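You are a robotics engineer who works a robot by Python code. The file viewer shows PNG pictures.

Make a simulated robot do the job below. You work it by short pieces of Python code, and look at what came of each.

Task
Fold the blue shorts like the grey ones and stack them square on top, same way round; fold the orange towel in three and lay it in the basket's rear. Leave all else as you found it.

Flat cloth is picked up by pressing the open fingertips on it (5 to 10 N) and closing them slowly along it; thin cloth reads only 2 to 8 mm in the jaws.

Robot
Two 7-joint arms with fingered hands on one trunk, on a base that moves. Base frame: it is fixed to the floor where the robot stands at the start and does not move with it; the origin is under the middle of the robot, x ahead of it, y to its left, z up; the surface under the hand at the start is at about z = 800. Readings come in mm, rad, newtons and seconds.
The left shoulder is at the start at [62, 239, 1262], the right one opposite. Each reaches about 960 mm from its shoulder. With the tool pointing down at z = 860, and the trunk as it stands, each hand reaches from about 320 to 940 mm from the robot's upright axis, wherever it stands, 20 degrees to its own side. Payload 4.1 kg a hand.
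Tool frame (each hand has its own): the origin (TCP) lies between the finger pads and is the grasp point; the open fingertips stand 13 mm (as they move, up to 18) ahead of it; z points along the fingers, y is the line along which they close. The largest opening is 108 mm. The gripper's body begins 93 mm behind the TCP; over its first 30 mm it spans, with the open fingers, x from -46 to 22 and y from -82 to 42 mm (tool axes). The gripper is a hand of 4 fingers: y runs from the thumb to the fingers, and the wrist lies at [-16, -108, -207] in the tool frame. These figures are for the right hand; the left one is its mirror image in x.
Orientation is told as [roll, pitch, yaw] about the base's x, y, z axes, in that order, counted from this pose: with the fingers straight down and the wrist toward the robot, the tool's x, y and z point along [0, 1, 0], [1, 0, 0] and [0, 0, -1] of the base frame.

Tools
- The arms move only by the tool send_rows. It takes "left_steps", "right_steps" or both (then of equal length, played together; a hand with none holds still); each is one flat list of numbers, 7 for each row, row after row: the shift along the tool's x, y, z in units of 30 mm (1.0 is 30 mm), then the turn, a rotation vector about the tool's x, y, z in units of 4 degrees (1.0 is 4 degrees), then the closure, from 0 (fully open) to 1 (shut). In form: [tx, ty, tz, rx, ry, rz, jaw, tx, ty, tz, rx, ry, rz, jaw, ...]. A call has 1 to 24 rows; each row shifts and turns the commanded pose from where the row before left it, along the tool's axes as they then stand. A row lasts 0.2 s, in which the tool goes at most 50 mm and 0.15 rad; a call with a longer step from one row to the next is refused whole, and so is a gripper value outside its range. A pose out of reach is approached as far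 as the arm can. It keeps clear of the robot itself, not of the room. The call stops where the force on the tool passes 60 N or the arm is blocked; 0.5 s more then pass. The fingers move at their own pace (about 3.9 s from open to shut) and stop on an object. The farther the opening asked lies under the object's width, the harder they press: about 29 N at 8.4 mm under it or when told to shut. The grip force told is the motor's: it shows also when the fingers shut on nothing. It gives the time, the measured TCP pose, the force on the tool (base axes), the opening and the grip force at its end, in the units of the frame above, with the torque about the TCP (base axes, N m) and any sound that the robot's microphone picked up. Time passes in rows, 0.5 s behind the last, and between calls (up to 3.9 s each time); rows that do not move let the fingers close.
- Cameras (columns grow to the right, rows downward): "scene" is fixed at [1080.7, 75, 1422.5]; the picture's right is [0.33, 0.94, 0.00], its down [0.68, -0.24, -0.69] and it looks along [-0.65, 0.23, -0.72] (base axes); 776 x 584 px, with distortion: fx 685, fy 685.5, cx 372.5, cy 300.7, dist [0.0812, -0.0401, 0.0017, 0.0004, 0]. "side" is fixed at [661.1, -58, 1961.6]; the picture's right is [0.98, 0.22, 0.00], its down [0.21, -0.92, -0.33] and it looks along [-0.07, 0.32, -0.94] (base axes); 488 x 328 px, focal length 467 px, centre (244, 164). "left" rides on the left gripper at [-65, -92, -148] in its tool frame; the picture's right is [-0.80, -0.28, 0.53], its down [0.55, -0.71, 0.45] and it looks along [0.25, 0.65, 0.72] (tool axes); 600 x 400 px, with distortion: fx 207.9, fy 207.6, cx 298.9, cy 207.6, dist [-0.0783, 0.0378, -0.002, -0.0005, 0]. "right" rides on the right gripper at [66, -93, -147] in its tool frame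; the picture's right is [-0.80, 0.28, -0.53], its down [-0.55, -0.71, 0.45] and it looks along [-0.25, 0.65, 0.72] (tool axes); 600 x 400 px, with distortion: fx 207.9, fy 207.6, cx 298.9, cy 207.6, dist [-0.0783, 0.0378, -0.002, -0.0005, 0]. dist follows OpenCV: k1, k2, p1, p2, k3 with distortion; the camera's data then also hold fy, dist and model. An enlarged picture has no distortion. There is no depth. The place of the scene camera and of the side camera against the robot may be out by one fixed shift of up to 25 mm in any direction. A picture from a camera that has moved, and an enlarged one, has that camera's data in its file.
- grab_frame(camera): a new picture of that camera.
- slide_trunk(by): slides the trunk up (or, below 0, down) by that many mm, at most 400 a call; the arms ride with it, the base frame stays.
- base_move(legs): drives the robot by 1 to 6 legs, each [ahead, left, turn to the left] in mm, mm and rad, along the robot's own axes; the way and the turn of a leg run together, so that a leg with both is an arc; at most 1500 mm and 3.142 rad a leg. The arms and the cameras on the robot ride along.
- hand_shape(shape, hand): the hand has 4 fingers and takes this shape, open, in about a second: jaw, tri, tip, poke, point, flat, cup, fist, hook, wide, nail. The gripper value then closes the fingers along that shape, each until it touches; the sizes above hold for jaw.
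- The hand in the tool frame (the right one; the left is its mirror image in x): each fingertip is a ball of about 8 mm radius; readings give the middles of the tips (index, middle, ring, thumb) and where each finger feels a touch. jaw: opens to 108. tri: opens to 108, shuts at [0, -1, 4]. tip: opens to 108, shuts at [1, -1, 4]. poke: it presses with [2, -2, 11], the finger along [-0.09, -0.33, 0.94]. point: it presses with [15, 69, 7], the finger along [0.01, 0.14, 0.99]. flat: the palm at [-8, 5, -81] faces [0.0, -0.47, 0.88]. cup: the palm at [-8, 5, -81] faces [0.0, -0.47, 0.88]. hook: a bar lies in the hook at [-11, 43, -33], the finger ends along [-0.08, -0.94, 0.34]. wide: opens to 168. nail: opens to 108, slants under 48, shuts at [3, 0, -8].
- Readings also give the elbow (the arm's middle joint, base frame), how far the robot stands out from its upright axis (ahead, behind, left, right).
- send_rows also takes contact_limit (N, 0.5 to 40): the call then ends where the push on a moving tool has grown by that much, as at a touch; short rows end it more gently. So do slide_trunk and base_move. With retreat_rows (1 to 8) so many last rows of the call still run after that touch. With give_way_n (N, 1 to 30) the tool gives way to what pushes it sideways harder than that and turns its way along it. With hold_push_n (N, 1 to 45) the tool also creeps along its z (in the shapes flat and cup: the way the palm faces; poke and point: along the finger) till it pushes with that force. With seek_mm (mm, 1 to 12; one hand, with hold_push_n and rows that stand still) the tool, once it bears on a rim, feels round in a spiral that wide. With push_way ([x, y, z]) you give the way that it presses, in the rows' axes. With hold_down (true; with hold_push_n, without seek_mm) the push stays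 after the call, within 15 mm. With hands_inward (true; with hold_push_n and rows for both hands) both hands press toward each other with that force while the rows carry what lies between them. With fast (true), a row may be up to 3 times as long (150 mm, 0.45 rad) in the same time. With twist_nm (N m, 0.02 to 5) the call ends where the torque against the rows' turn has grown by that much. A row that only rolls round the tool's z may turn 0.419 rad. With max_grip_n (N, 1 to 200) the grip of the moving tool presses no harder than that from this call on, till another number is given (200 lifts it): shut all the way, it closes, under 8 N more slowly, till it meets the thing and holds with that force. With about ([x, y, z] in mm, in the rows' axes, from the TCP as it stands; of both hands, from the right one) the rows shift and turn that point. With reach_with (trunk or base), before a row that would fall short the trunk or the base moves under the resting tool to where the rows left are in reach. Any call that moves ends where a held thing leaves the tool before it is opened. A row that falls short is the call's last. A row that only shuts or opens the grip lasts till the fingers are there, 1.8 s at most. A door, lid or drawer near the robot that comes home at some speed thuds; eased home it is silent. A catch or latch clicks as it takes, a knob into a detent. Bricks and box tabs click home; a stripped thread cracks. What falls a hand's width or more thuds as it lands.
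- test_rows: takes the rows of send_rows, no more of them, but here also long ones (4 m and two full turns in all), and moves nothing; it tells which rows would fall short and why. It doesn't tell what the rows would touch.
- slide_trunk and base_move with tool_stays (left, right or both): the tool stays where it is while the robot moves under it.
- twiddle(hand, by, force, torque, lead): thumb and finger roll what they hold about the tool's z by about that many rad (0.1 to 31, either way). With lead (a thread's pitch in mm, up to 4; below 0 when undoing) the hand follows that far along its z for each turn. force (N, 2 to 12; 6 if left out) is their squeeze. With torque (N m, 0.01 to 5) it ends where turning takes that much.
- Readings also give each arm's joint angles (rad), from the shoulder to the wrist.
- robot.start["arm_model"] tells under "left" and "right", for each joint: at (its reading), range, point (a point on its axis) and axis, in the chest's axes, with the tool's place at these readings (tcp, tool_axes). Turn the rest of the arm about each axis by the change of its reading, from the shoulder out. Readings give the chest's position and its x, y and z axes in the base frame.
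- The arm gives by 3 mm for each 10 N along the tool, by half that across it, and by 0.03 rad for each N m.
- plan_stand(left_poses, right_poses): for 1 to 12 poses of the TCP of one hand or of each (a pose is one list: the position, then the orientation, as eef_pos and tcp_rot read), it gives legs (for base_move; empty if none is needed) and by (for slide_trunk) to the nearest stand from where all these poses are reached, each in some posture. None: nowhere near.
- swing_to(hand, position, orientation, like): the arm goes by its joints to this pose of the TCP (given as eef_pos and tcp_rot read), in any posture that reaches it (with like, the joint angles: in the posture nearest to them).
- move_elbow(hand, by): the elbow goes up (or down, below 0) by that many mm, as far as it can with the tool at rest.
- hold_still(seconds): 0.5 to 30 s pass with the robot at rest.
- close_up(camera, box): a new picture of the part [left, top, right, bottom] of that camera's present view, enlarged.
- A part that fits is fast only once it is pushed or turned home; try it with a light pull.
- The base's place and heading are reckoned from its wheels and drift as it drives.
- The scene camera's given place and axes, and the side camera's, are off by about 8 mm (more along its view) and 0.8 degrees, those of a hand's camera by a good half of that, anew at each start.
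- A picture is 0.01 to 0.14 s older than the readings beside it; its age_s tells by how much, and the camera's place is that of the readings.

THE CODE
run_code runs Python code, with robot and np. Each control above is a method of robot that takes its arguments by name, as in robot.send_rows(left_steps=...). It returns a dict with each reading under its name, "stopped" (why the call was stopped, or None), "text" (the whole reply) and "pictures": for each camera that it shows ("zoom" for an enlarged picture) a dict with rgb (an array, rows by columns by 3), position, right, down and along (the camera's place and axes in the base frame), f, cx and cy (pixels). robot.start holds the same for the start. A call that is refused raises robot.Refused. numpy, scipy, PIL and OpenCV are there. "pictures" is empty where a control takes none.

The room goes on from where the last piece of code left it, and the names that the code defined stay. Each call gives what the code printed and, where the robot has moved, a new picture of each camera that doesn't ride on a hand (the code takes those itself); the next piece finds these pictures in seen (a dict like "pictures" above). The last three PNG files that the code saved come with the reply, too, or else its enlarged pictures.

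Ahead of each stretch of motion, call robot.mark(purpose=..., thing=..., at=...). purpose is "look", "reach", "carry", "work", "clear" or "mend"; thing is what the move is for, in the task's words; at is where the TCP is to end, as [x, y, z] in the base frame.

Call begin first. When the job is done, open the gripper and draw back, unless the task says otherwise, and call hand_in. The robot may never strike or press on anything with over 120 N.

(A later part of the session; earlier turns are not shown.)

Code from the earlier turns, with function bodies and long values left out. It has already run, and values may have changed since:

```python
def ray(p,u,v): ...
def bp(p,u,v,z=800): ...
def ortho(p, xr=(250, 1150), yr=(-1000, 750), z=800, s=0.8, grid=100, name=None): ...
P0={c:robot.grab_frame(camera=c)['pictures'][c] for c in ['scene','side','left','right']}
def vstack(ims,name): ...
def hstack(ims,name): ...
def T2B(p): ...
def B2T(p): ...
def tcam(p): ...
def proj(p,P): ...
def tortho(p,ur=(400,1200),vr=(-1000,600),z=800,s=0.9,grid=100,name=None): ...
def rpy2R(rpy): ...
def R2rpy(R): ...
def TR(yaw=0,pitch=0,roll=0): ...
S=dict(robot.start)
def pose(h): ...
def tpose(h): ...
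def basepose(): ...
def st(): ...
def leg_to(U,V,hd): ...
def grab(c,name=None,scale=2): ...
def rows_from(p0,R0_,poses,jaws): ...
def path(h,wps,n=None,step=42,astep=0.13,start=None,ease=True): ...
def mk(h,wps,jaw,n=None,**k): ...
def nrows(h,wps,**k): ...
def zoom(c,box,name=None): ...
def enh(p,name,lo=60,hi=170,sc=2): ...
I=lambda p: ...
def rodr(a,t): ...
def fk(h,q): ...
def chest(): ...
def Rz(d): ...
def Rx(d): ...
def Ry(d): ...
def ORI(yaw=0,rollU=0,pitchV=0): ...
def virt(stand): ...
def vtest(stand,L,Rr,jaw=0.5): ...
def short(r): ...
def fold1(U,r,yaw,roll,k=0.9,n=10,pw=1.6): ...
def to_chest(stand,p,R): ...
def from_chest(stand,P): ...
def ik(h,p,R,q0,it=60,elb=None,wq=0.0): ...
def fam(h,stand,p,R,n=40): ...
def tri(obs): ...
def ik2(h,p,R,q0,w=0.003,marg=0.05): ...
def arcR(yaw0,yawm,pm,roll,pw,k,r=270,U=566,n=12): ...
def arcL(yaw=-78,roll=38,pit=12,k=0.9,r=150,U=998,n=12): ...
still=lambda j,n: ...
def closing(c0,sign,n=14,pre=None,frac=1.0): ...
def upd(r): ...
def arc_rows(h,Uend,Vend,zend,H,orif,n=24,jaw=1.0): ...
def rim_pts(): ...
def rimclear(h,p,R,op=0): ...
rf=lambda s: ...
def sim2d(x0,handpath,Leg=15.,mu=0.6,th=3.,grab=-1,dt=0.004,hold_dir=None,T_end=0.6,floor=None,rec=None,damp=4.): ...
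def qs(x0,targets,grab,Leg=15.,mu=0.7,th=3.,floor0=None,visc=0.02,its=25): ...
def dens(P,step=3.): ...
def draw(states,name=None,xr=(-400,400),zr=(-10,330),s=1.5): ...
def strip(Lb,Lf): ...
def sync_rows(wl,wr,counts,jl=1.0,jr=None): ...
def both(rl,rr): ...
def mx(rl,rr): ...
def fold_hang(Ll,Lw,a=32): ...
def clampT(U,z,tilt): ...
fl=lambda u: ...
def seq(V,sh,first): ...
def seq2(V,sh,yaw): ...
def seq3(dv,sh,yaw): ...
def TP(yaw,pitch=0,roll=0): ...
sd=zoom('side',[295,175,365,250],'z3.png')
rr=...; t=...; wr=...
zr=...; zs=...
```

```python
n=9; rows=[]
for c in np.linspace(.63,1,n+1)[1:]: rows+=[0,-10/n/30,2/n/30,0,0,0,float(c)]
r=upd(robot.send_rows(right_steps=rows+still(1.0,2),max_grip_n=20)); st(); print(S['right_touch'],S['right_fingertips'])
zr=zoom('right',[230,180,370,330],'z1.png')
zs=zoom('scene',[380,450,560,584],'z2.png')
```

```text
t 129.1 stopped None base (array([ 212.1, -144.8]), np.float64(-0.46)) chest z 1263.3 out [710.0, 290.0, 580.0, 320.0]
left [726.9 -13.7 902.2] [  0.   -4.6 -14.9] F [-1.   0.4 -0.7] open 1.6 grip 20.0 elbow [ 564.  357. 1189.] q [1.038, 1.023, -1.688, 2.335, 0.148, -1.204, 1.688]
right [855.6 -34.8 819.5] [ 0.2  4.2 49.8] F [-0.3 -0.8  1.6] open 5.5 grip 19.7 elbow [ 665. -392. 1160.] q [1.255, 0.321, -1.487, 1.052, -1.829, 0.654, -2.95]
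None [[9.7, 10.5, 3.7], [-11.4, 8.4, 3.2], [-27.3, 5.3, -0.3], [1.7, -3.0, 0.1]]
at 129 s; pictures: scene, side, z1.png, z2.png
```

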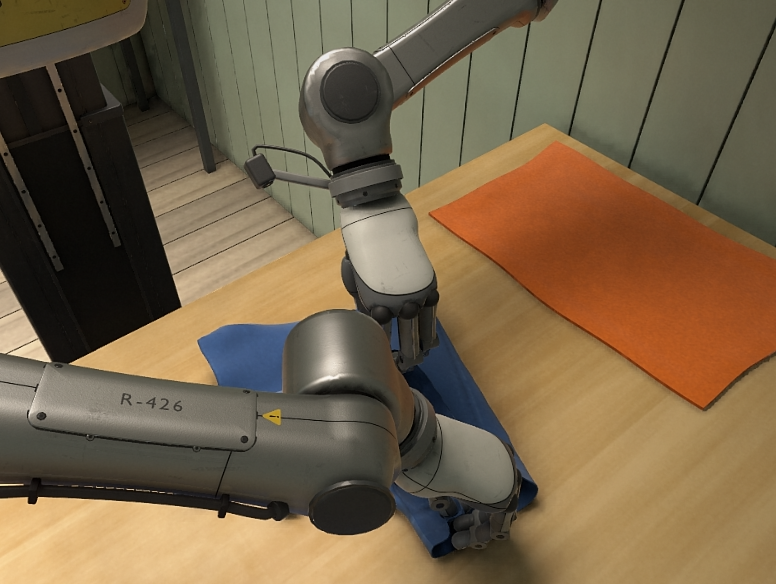

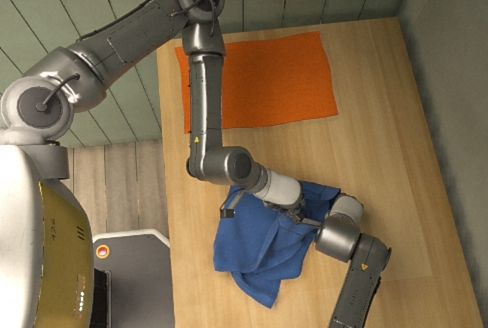

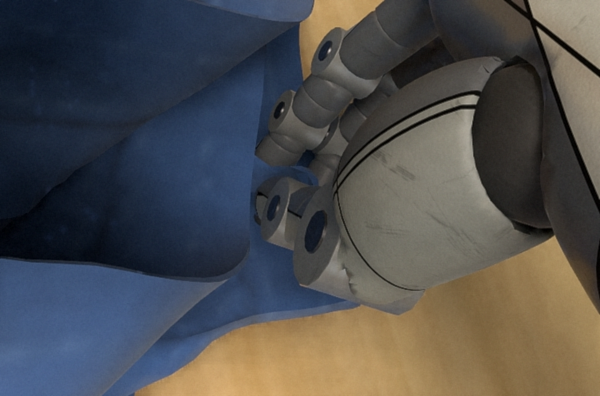

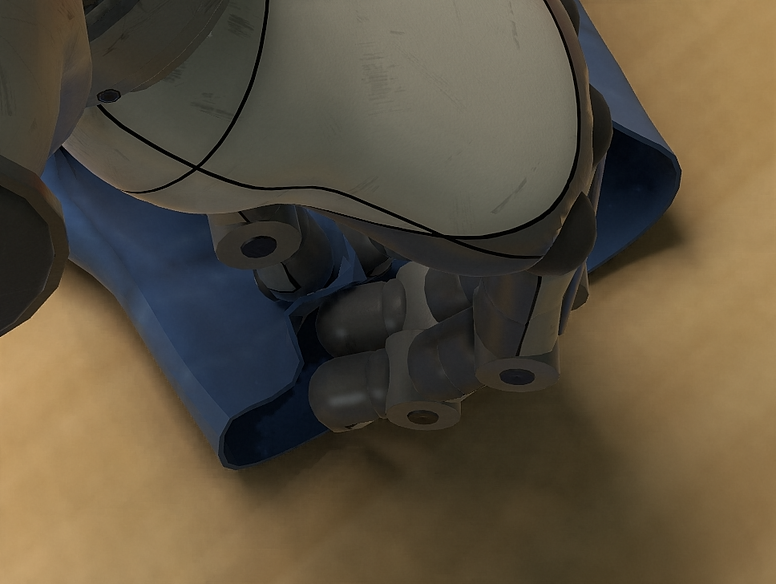

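```python
wr=[([858,-90,870],TP(42,-2)),([840,-220,990],TP(30,0)),([790,-300,1150],TP(18,0)),([740,-315,1310],TP(10,0))]
wl=[([730,-5,925],TP(-15,5)),([750,15,1010],TP(-15,3)),([770,20,1155],TP(-12,0)),([740,18,1310],TP(-10,0))]
rl,rr=sync_rows(wl,wr,[4,6,6,7],1.0); t=robot.test_rows(**both(rl,rr)); print(mx(rl,rr),short(t))
if 'every row' in t['text']:
    robot.mark(purpose='mend',thing='blue shorts: shake out',at=T2B([740,-315,1310]).tolist())
    r=upd(robot.send_rows(**both(rl,rr))); st()
    Q={c:grab(c) for c in ['left','right']}
    hstack([I(Q['left']),I(Q['right'])],'h.png')
```

```text
[(27, np.float64(0.7)), (33, np.float64(2.0))] every row is in reach
t 134.2 stopped None base (array([ 212.1, -144.8]), np.float64(-0.46)) chest z 1263.5 out [580.0, 290.0, 580.0, 580.0]
left [ 739.    16.1 1310.8] [ -0.2   0.  -10.2] F [-1.7 -3.7 -2.6] open 1.4 grip 19.7 elbow [ 498.  365. 1468.] q [1.939, 1.36, -1.292, 2.344, 1.571, -1.351, 1.302]
right [ 736.9 -315.1 1310.9] [ 0.4 -0.3 10.3] F [-0.2  4.  -0.4] open 4.2 grip 20.4 elbow [ 507. -654. 1454.] q [1.859, 1.333, -1.196, 1.944, -1.52, 1.398, -2.241]
at 135 s; pictures: scene, side, h.png
```

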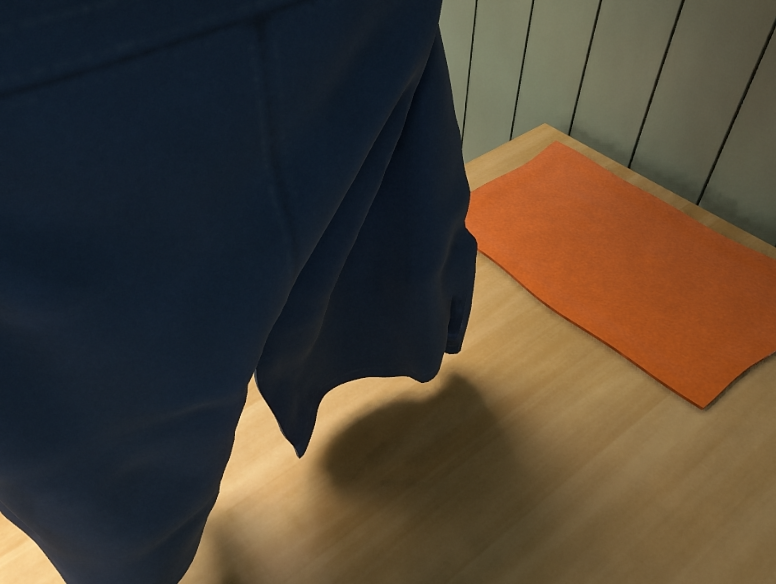

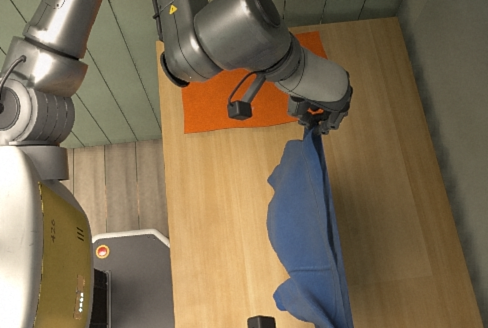

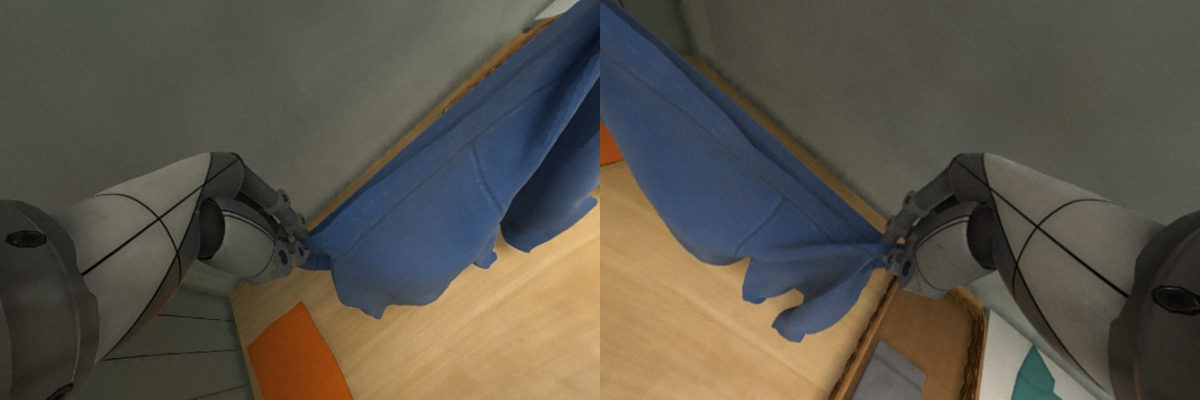

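```python
b,hd=basepose(); stand=(b[0],b[1],hd,S['chest position'][2])
PATH=[(500,1310,-10),(470,1240,-12),(520,1185,-10),(660,1060,-5),(810,935,0),(900,875,5),(965,842,10)]
def seq4(V,sh,yaw): return [([U-sh,V,z],TP(yaw,t)) for U,z,t in PATH]
for sh in (-110,-130,-150):
    print(sh,short(vtest(stand,seq4(12,sh,-10),seq4(-312,sh,10))))
```

```text
-110 left hand would fall short: row 2, 3, 4, 5 (row 2: joint 4, 6 at its end (1 is at the shoulder); short by 73.0 mm and 0.035 rad; another posture of the arm reaches the last pose; )
-130 left hand would fall short: row 2, 3, 4 (row 2: joint 4 at its end (1 is at the shoulder); short by 62.0 mm and 0.035 rad; another posture of the arm reaches the last pose; ) | right hand would fall short: row 7 (row 7: joint 7 at its end (1 is at the shoulder); short by 13.0 mm and 0.017 rad; another posture of the arm reaches the last pose; )
-150 left hand would fall short: row 2, 3, 4 (row 2: joint 4 at its end (1 is at the shoulder); short by 44.0 mm and 0.017 rad; another posture of the arm reaches the last pose; ) | right hand would fall short: row 7 (row 7: joint 7 at its end (1 is at the shoulder); short by 37.0 mm and 0.035 rad; another posture of the arm reaches the last pose; )
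at 139 s; pictures: scene, side
```

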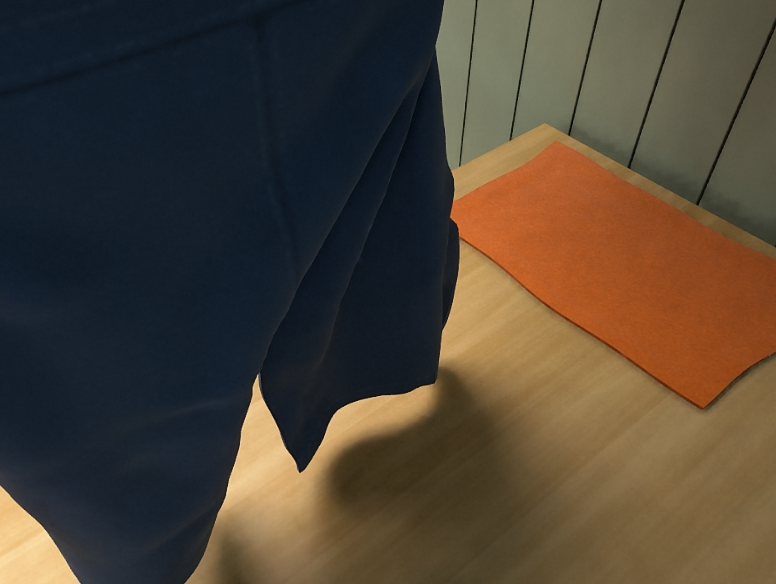

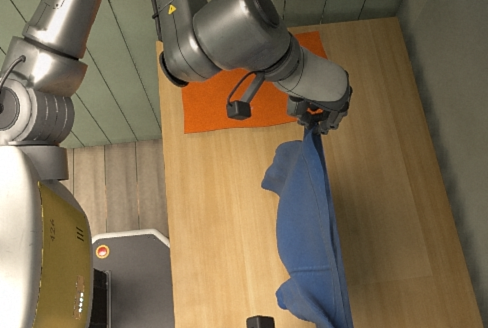

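```python
print([B2T(bp(P0['scene'],u,v,0)).round() for u,v in [(210,172),(146,110),(0,345),(0,170)]])
PATH=[(432,1260,-5),(432,1185,-8),(520,1070,-8),(620,955,-8),(700,885,-8)]
def seq4(V,sh,yaw): return [([U-sh,V,z],TP(yaw,t)) for U,z,t in PATH]+[([730-sh,V,838],TP(yaw,-8))]
print(short(vtest(stand,seq4(12,-287,-10),seq4(-312,-287,10))))
```

```text
[array([-862.,  508.,    0.]), array([-1367.,   515.,     0.]), array([-513., -313.,    0.]), array([-1308.,   -50.,     0.])]
every row is in reach
at 143 s; pictures: scene, side
```

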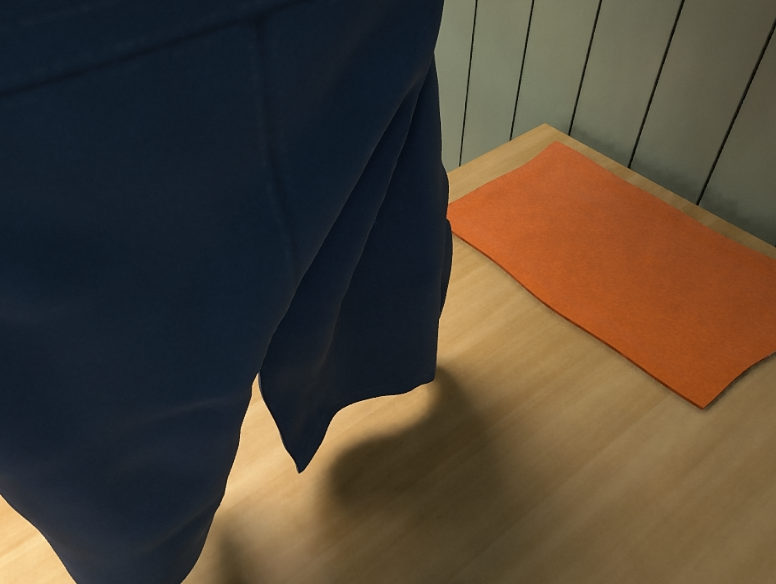

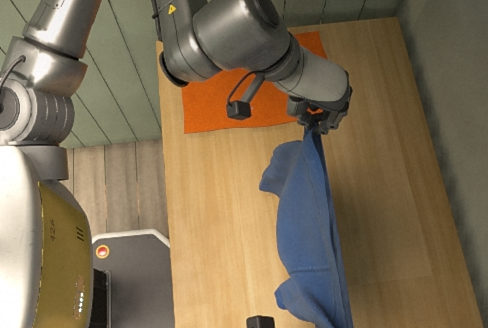

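```python
robot.mark(purpose='mend',thing='blue shorts: lay flat again',at=T2B([1000,-312,838]).tolist())
r=upd(robot.base_move(legs=[leg_to(b[0]-290,b[1],hd)])); st()
vl=tpose('left')[0][1]; vr=tpose('right')[0][1]; print(vl,vr)
wl=[([U,10,z],TP(-10,t)) for U,z,t in PATH]; wr=[([U,-314,z],TP(10,t)) for U,z,t in PATH]
rl,rr=sync_rows(wl,wr,[4,3,5,6,6],1.0); t=robot.test_rows(**both(rl,rr)); print(mx(rl,rr),short(t))
if 'every row' in t['text']:
    r=upd(robot.send_rows(**both(rl,rr))); st()
```

```text
t 145.8 stopped None base (array([ -79.4, -147.7]), np.float64(-0.06)) chest z 1263.5 out [580.0, 290.0, 580.0, 580.0]
left [ 448.5   17.7 1310.3] [ -0.2   0.1 -10.1] F [-0.5 -2.8 -3. ] open 1.4 grip 19.8 elbow [ 207.  366. 1468.] q [1.941, 1.36, -1.292, 2.346, 1.571, -1.353, 1.304]
right [ 448.1 -313.3 1310.2] [ 0.1 -0.2 10.7] F [ 0.7  4.7 -0.2] open 4.2 grip 20.1 elbow [ 219. -652. 1454.] q [1.859, 1.332, -1.196, 1.943, -1.522, 1.4, -2.244]
17.7 -313.3
[(32, np.float64(1.2)), (32, np.float64(1.3))] every row is in reach
t 151.3 stopped None base (array([ -79.3, -147.7]), np.float64(-0.06)) chest z 1263.4 out [840.0, 290.0, 460.0, 450.0]
left [700.6   9.4 884.7] [  0.   8. -10.] F [-0.6  0.1 -1.5] open 1.6 grip 19.9 elbow [ 362.  235. 1225.] q [1.314, 0.707, -1.63, 1.367, 1.061, -0.796, 1.045]
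right [ 700.8 -313.9  884.8] [ 0.2  8.  10. ] F [-1.3  1.   0.7] open 4.0 grip 19.9 elbow [ 361. -522. 1214.] q [1.271, 0.693, -1.419, 0.953, -1.768, 0.81, -2.705]
at 151 s; pictures: scene, side
```

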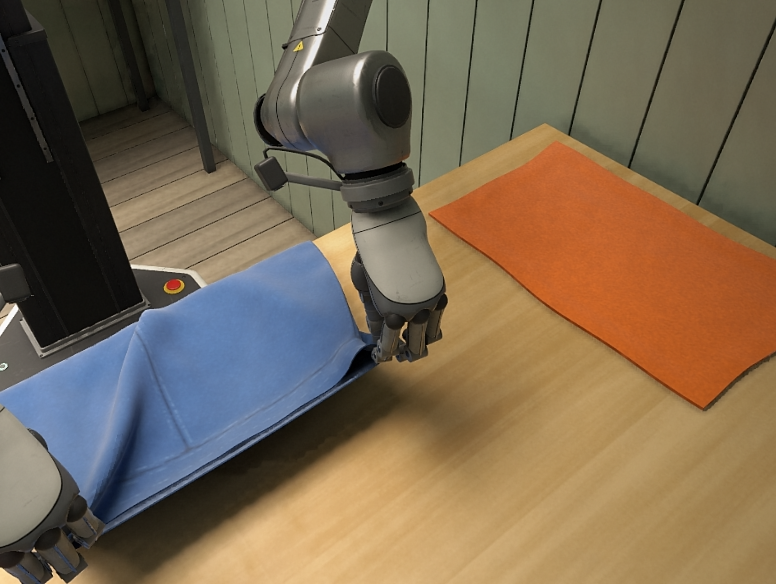

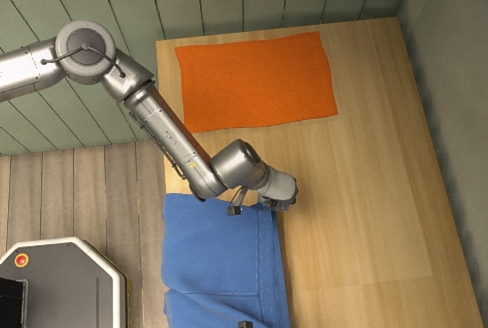

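```python
b,hd=basepose()
r=upd(robot.base_move(legs=[leg_to(b[0]+270,b[1],hd)])); st()
Q={c:grab(c) for c in ['left','right']}
hstack([I(Q['left']),I(Q['right'])],'h.png')
hstack([tortho(seen['side'],ur=(420,1080),vr=(-520,260),z=803,s=1.0,grid=50),tortho(seen['scene'],ur=(420,1080),vr=(-520,260),z=803,s=1.0,grid=50)],'o.png')
```

```text
t 156.4 stopped None base (array([ 190.9, -142.6]), np.float64(-0.06)) chest z 1263.4 out [840.0, 290.0, 460.0, 450.0]
left [971.7  11.9 885.6] [ 0.   7.8 -9.9] F [-0.1  0.1 -1.6] open 1.4 grip 19.8 elbow [ 633.  237. 1225.] q [1.314, 0.707, -1.63, 1.368, 1.056, -0.796, 1.049]
right [ 971.7 -311.9  885.4] [ 0.1  7.8 10. ] F [-0.7  1.5  0.1] open 4.0 grip 20.3 elbow [ 632. -521. 1215.] q [1.271, 0.695, -1.419, 0.958, -1.772, 0.808, -2.698]
at 156 s; pictures: scene, side, h.png, o.png
```

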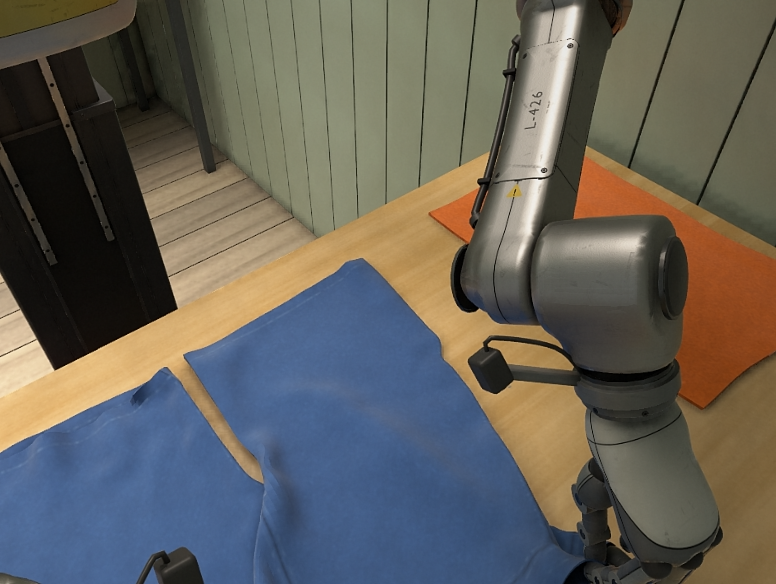

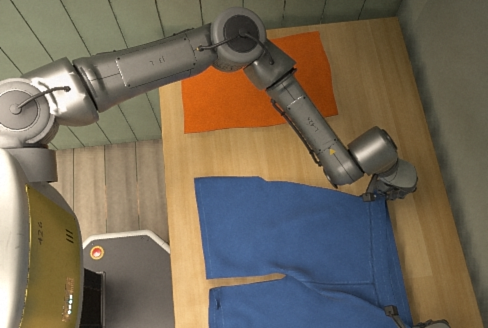

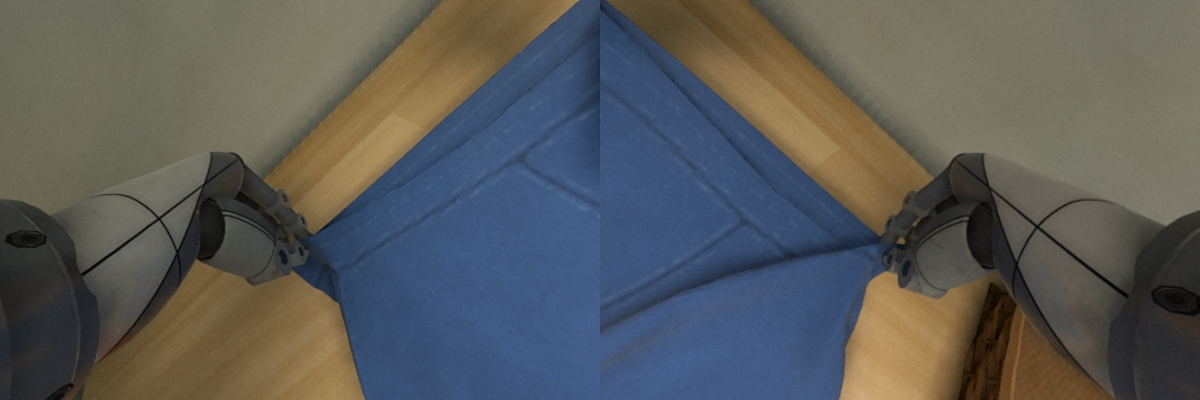

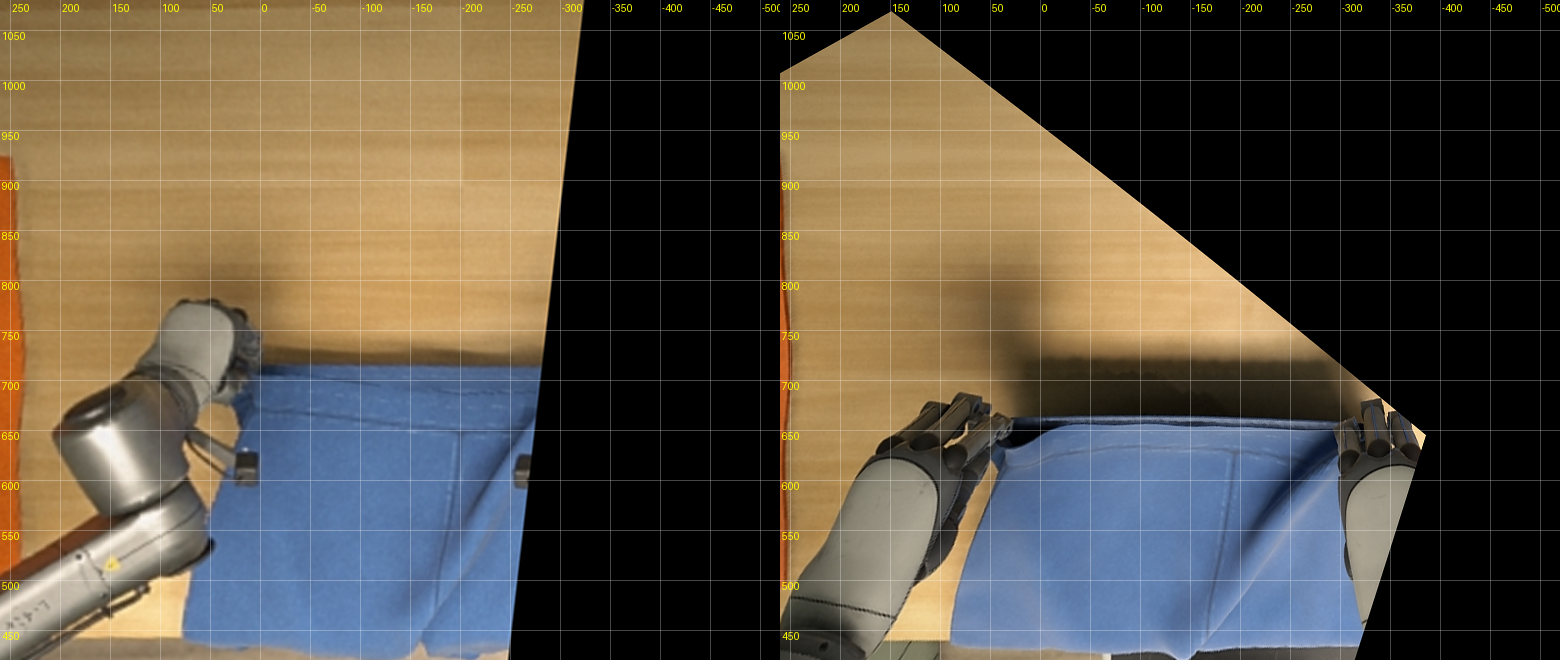

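```python
wl=[([997,14,836],TP(-10,-8)),([1000,26,840],TP(-14,-6)),([985,60,920],TP(-30,0))]
wr=[([997,-313,836],TP(10,-8)),([1000,-327,840],TP(10,-6)),([930,-350,940],TP(8,0))]
rl,rr=sync_rows(wl,wr,[4,5,6],[1,1,0.72,0.45]); t=robot.test_rows(**both(rl,rr)); print(mx(rl,rr),short(t))
if 'every row' in t['text']:
    r=upd(robot.send_rows(**both(rl,rr))); st()
    Q={c:grab(c) for c in ['left','right','side','scene']}
    hstack([I(Q['left']),I(Q['right'])],'h.png')
    hstack([tortho(Q[c],ur=(420,1080),vr=(-520,260),z=803,s=1.0,grid=50) for c in ['side','scene']],'o.png')
    hstack([tortho(Q[c],ur=(700,1080),vr=(-520,260),z=803,s=1.0,grid=50) for c in ['left','right']],'o2.png')
```

```text
[(21, np.float64(2.8)), (31, np.float64(1.1))] every row is in reach
t 160.8 stopped None base (array([ 190.8, -142.7]), np.float64(-0.06)) chest z 1263.4 out [870.0, 290.0, 510.0, 530.0]
left [985.   60.6 919.1] [ -0.1   0.1 -29.8] F [-1.1  0.6 -0.8] open 58.5 grip 0.0 elbow [ 611.  287. 1247.] q [1.311, 0.86, -1.604, 1.407, 1.25, -0.539, 0.522]
right [ 929.7 -349.   939.2] [0.1 0.1 7.8] F [ 0.7 -0.1  0. ] open 58.8 grip 0.1 elbow [ 595. -598. 1265.] q [1.312, 0.949, -1.45, 1.382, -1.998, 0.782, -2.346]
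at 161 s; pictures: scene, side, h.png, o.png, o2.png
```

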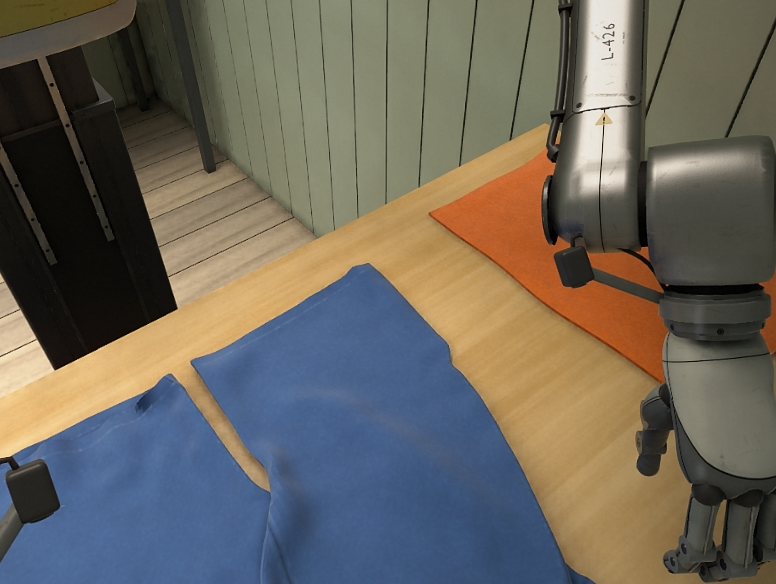

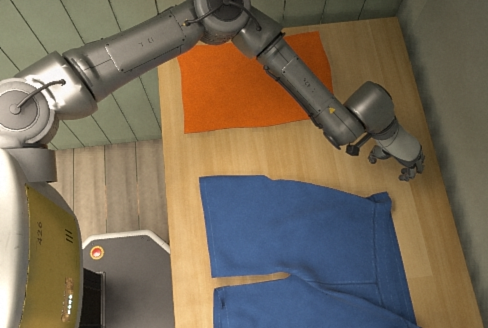

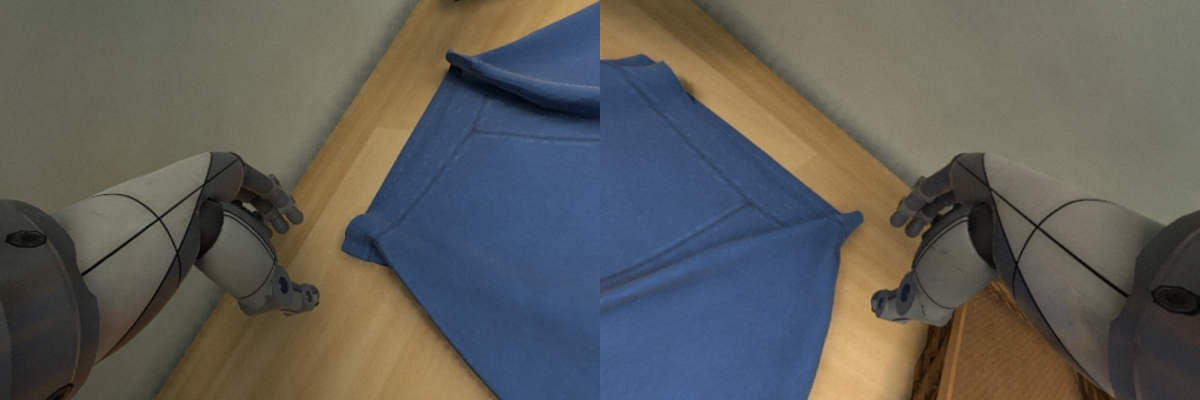

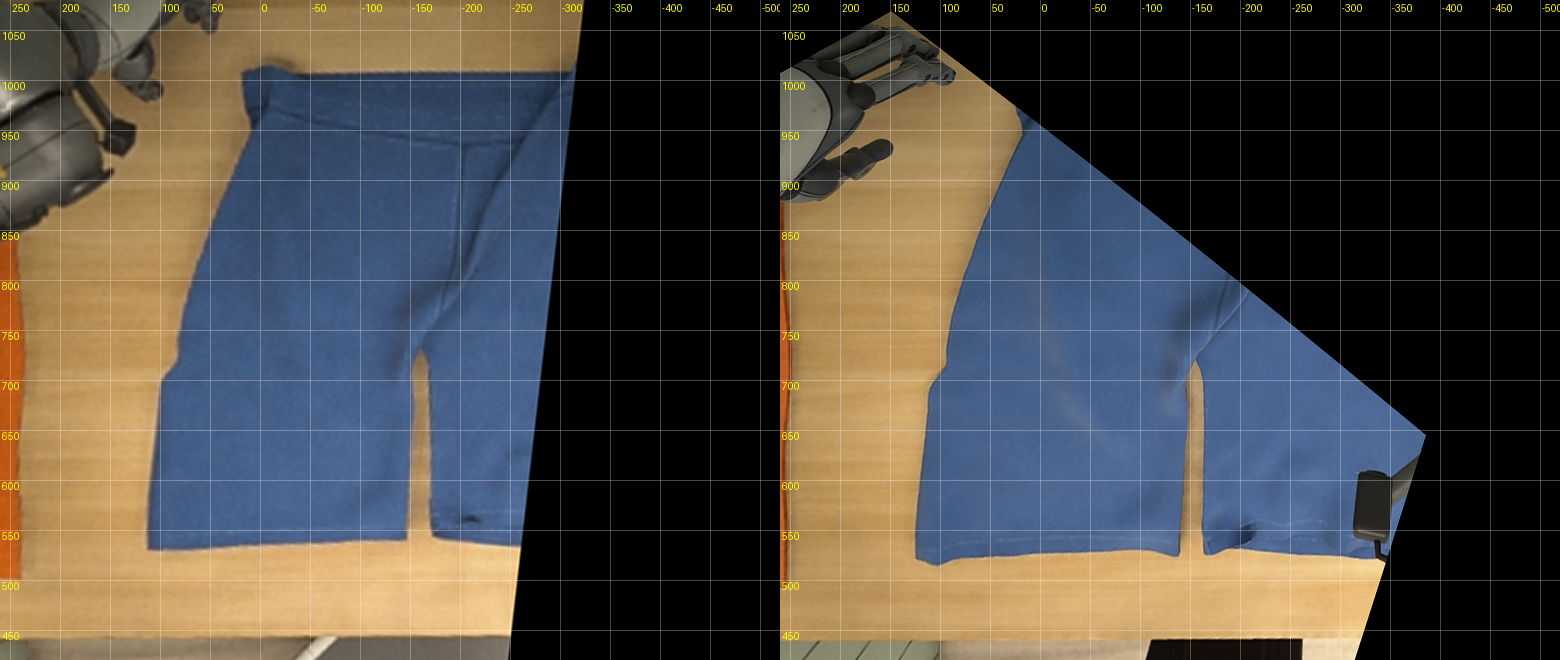

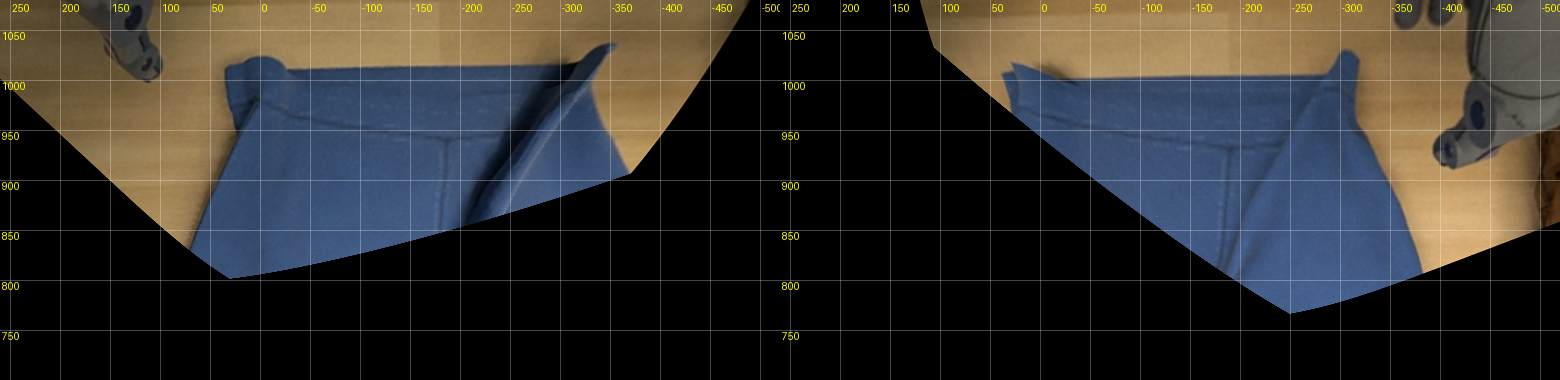

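```python
a=zoom('left',[325,195,415,280]); b=zoom('left',[430,30,560,130]); hstack([I(a),I(b)],'z1.png')
c=zoom('right',[190,180,290,270]); d=zoom('right',[0,40,120,120]); hstack([I(c),I(d)],'z2.png')
e=zoom('scene',[0,330,290,540]); f=zoom('scene',[280,240,470,390]); hstack([I(e),I(f)],'z3.png')
```

```text
at 161 s; pictures: z1.png, z2.png, z3.png
```

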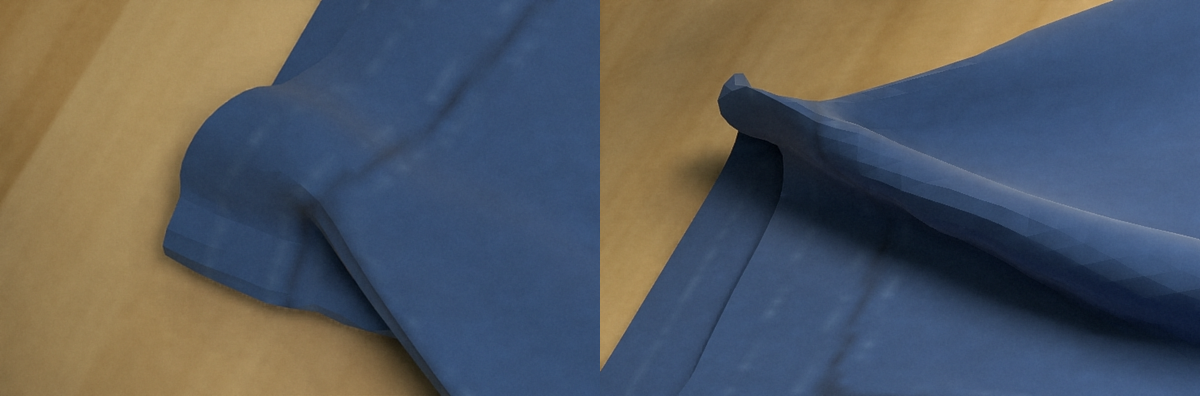

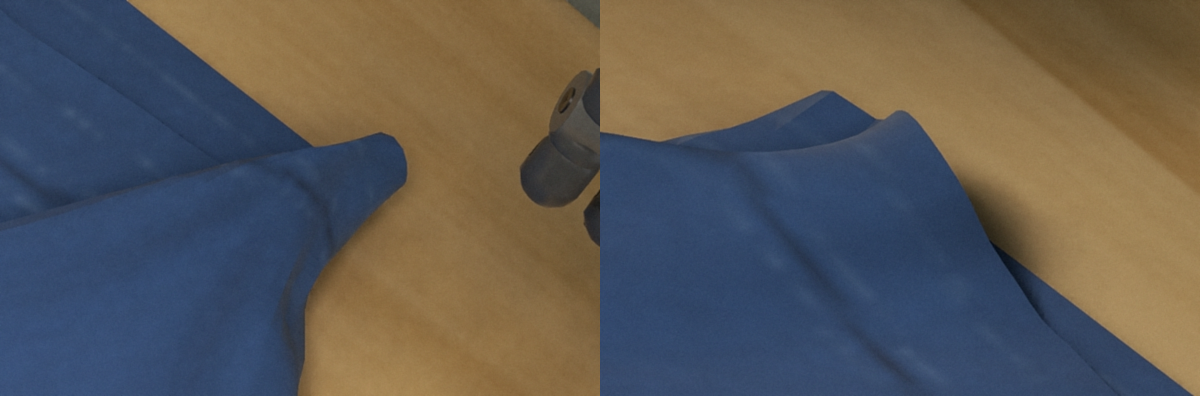

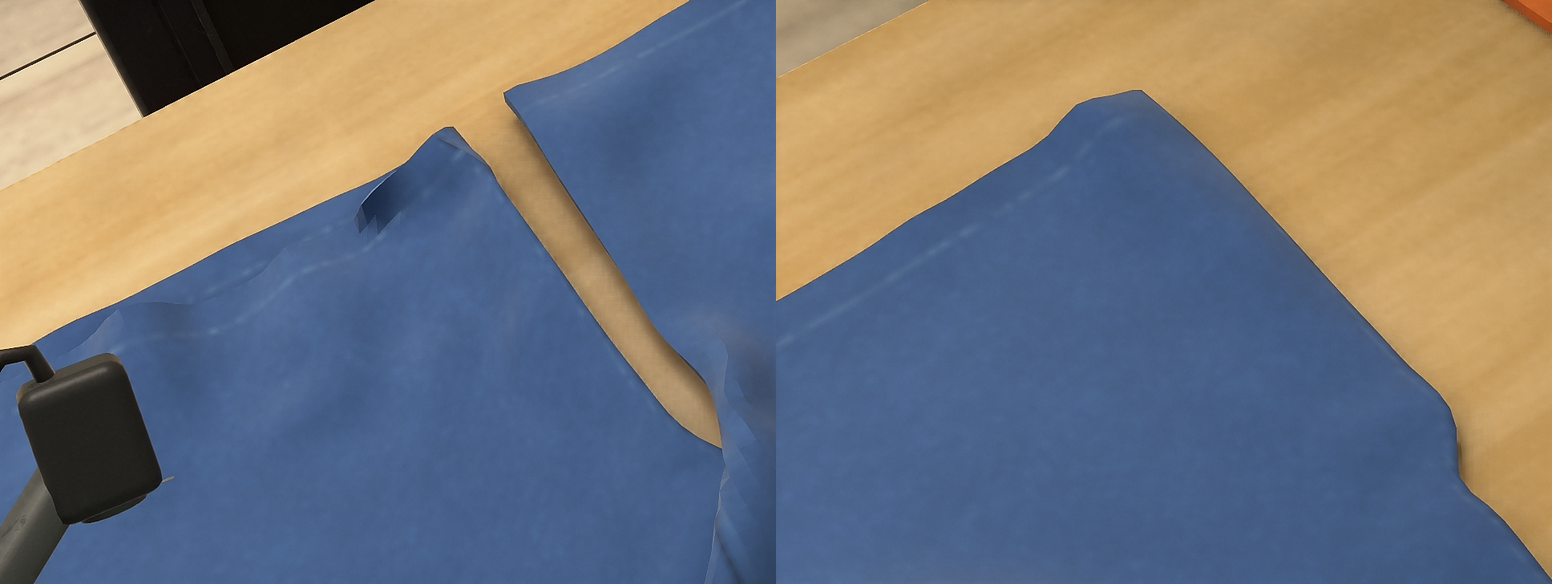

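```python
print('hump',tri([(a,232,98),(d,300,112)]))
print('flap',tri([(a,165,245),(d,228,92)]))
print('band/seam L',tri([(a,305,190),(d,140,157)]))
print('rtip',tri([(b,135,78),(c,385,135)]))
print('back edge',[B2T(bp(a,u,v,802)).round() for u,v in [(275,85),(320,0)]],[B2T(bp(b,u,v,802)).round() for u,v in [(138,135),(0,370)]],[B2T(bp(c,u,v,802)).round() for u,v in [(308,145),(125,0)]])
print('R seam',[B2T(bp(c,u,v,806)).round() for u,v in [(335,255),(305,305),(300,390)]])
print('flap',[B2T(bp(a,u,v,808)).round() for u,v in [(165,245),(290,305),(385,335),(181,192),(305,210)]])
```

```text
hump (array([997.5,  -8.6, 835.5]), [2.8, 2.8])
flap (array([1006.7,   33.9,  806.5]), [2.6, 2.6])
band/seam L (array([970.6,   2.8, 819.8]), [5.1, 5.1])
rtip (array([1010.8, -303.6,  833.5]), [2.9, 2.9])
back edge [array([1009.,  -27.,  802.]), array([1011.,  -59.,  802.])] [array([1017., -318.,  802.]), array([1014., -191.,  802.])] [array([1005., -285.,  802.]), array([1005., -206.,  802.])]
R seam [array([ 975., -317.,  806.]), array([ 955., -319.,  806.]), array([ 932., -334.,  806.])]
flap [array([1009.,   34.,  808.]), array([968.,  30., 808.]), array([944.,  24., 808.]), array([1014.,   17.,  808.]), array([978.,   5., 808.])]
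at 161 s; pictures: none, as the robot has not moved
```

```python
robot.mark(purpose='mend',thing='blue shorts: pull the waistband straight',at=T2B([986,-10,822]).tolist())
r=upd(robot.base_move(legs=[leg_to(258,-92,-20)],tool_stays='both')); st()
a=zoom('left',[325,195,415,280]); b=zoom('left',[430,30,560,130]); c=zoom('right',[190,180,290,270]); d=zoom('right',[0,40,120,120])
hstack([I(a),I(b)],'z1.png'); hstack([I(c),I(d)],'z2.png')
wl=[([986,-5,865],ORI(-70)),([986,-10,822],ORI(-75))]
wr=[([995,-308,870],ORI(40,0,12)),([1000,-305,826],ORI(45,0,15))]
rl,rr=sync_rows(wl,wr,[7,3],[0.45,0.56,0.58]); t=robot.test_rows(**both(rl,rr)); print(mx(rl,rr),short(t))
```

```text
t 164.4 stopped None base (array([256.6, -91.4]), np.float64(-20.06)) chest z 1264.6 out [800.0, 290.0, 660.0, 420.0]
left [985.2  57.2 919.4] [ -0.3  -0.1 -30.4] F [ 0.   1.3 -1.9] open 58.5 grip 0.0 elbow [ 697.  367. 1270.] q [0.984, 1.417, -1.494, 1.946, 0.686, -0.581, 1.115]
right [ 929.6 -351.9  940. ] [0.  0.4 7.9] F [-0.3 -1.1  1.5] open 58.8 grip 0.1 elbow [ 568. -576. 1248.] q [1.382, 0.639, -1.443, 1.285, -1.939, 0.775, -2.532]
[(16, np.float64(5.7)), (19, np.float64(4.9))] right hand would fall short: row 4, 5, 6, 7, 8, 9, 10 (row 4: joint 7 at its end (1 is at the shoulder); short by 12.0 mm and 0.07 rad; another posture of the arm reaches the last pose; )
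at 164 s; pictures: scene, side, z1.png, z2.png
```

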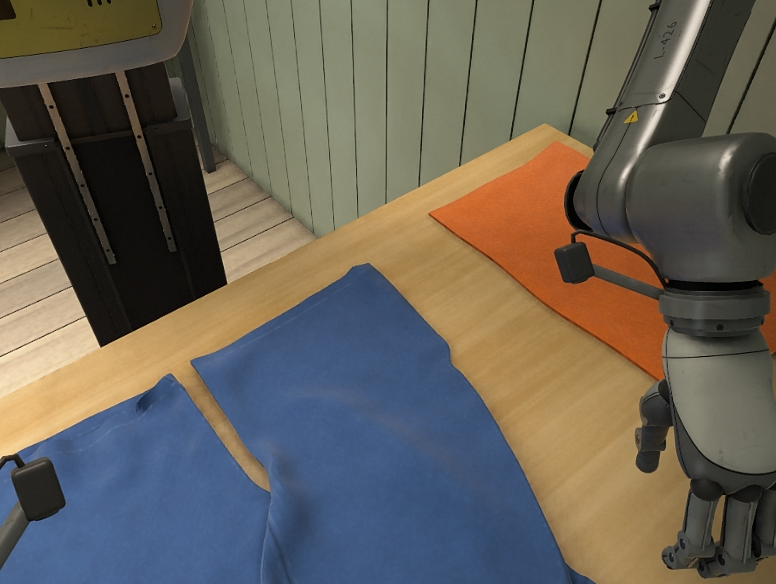

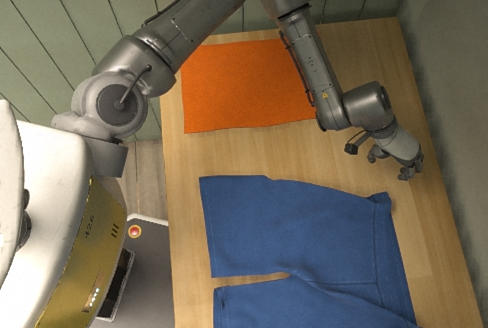

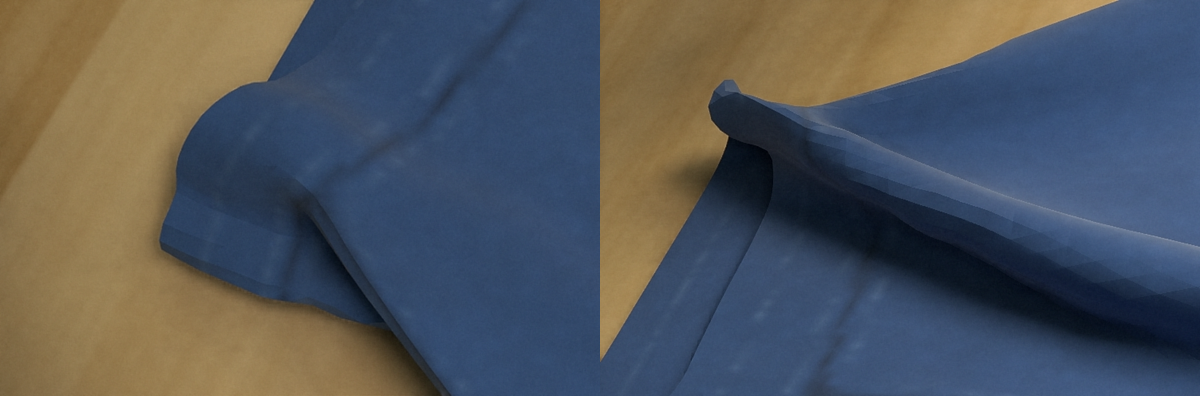

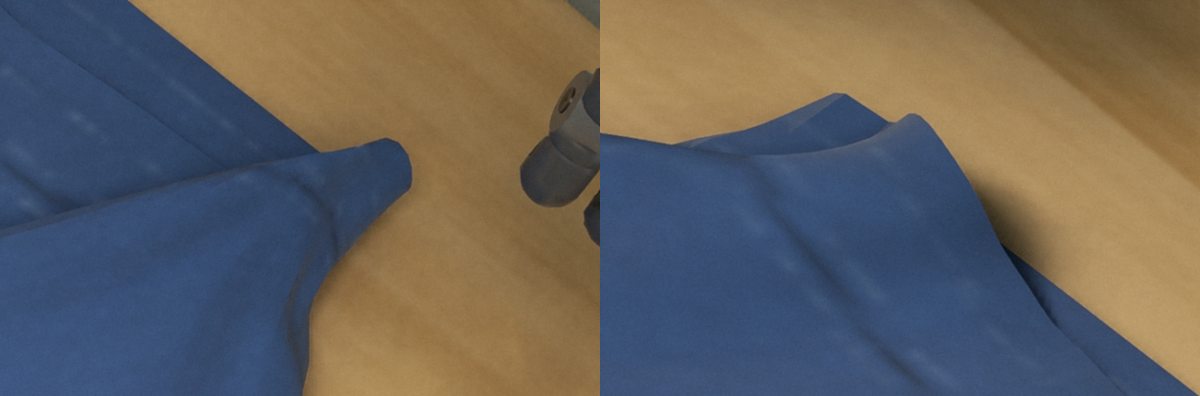

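```python
print('hump',tri([(a,228,93),(d,312,115)]),'rtip',tri([(b,126,84),(c,390,140)]),[B2T(bp(c,u,v,806)).round() for u,v in [(340,258),(310,310),(305,390)]])
wl=[([986,-5,865],ORI(-70)),([986,-10,822],ORI(-75))]
wr=[([990,-315,865],TP(2,0)),([994,-313,817],TP(0,-2))]
rl,rr=sync_rows(wl,wr,[7,4],[0.45,0.56,0.58]); t=robot.test_rows(**both(rl,rr)); print(mx(rl,rr),short(t))
if 'every row' in t['text']:
    r=upd(robot.send_rows(**both(rl,rr))); st(); print(S['left_touch'],S['right_touch'])
    a=zoom('left',[250,180,380,320]); c=zoom('right',[220,180,350,320]); hstack([I(a),I(c)],'z1.png')
```

```text
hump (array([998.3, -13.3, 835.7]), [3.5, 3.5]) rtip (array([1010.7, -309.1,  832.7]), [2.8, 2.8]) [array([ 975., -322.,  806.]), array([ 954., -324.,  806.]), array([ 933., -338.,  806.])]
[(15, np.float64(5.7)), (18, np.float64(0.8))] every row is in reach
t 167.7 stopped None base (array([256.5, -91.3]), np.float64(-20.06)) chest z 1264.6 out [840.0, 290.0, 600.0, 310.0]
left [986.7 -11.  822.4] [ -0.    0.1 -74.8] F [ 1.5  1.2 -0.2] open 45.2 grip 0.0 elbow [ 761.  277. 1241.] q [1.147, 1.131, -1.653, 1.576, 1.925, -0.377, -0.595]
right [ 994.7 -313.9  817.3] [-0.1  1.9  0.1] F [-0.6  0.1  1. ] open 44.3 grip 0.1 elbow [ 611. -459. 1163.] q [1.274, 0.258, -1.452, 0.696, -1.943, 0.661, -2.616]
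None None
at 168 s; pictures: scene, side, z1.png
```

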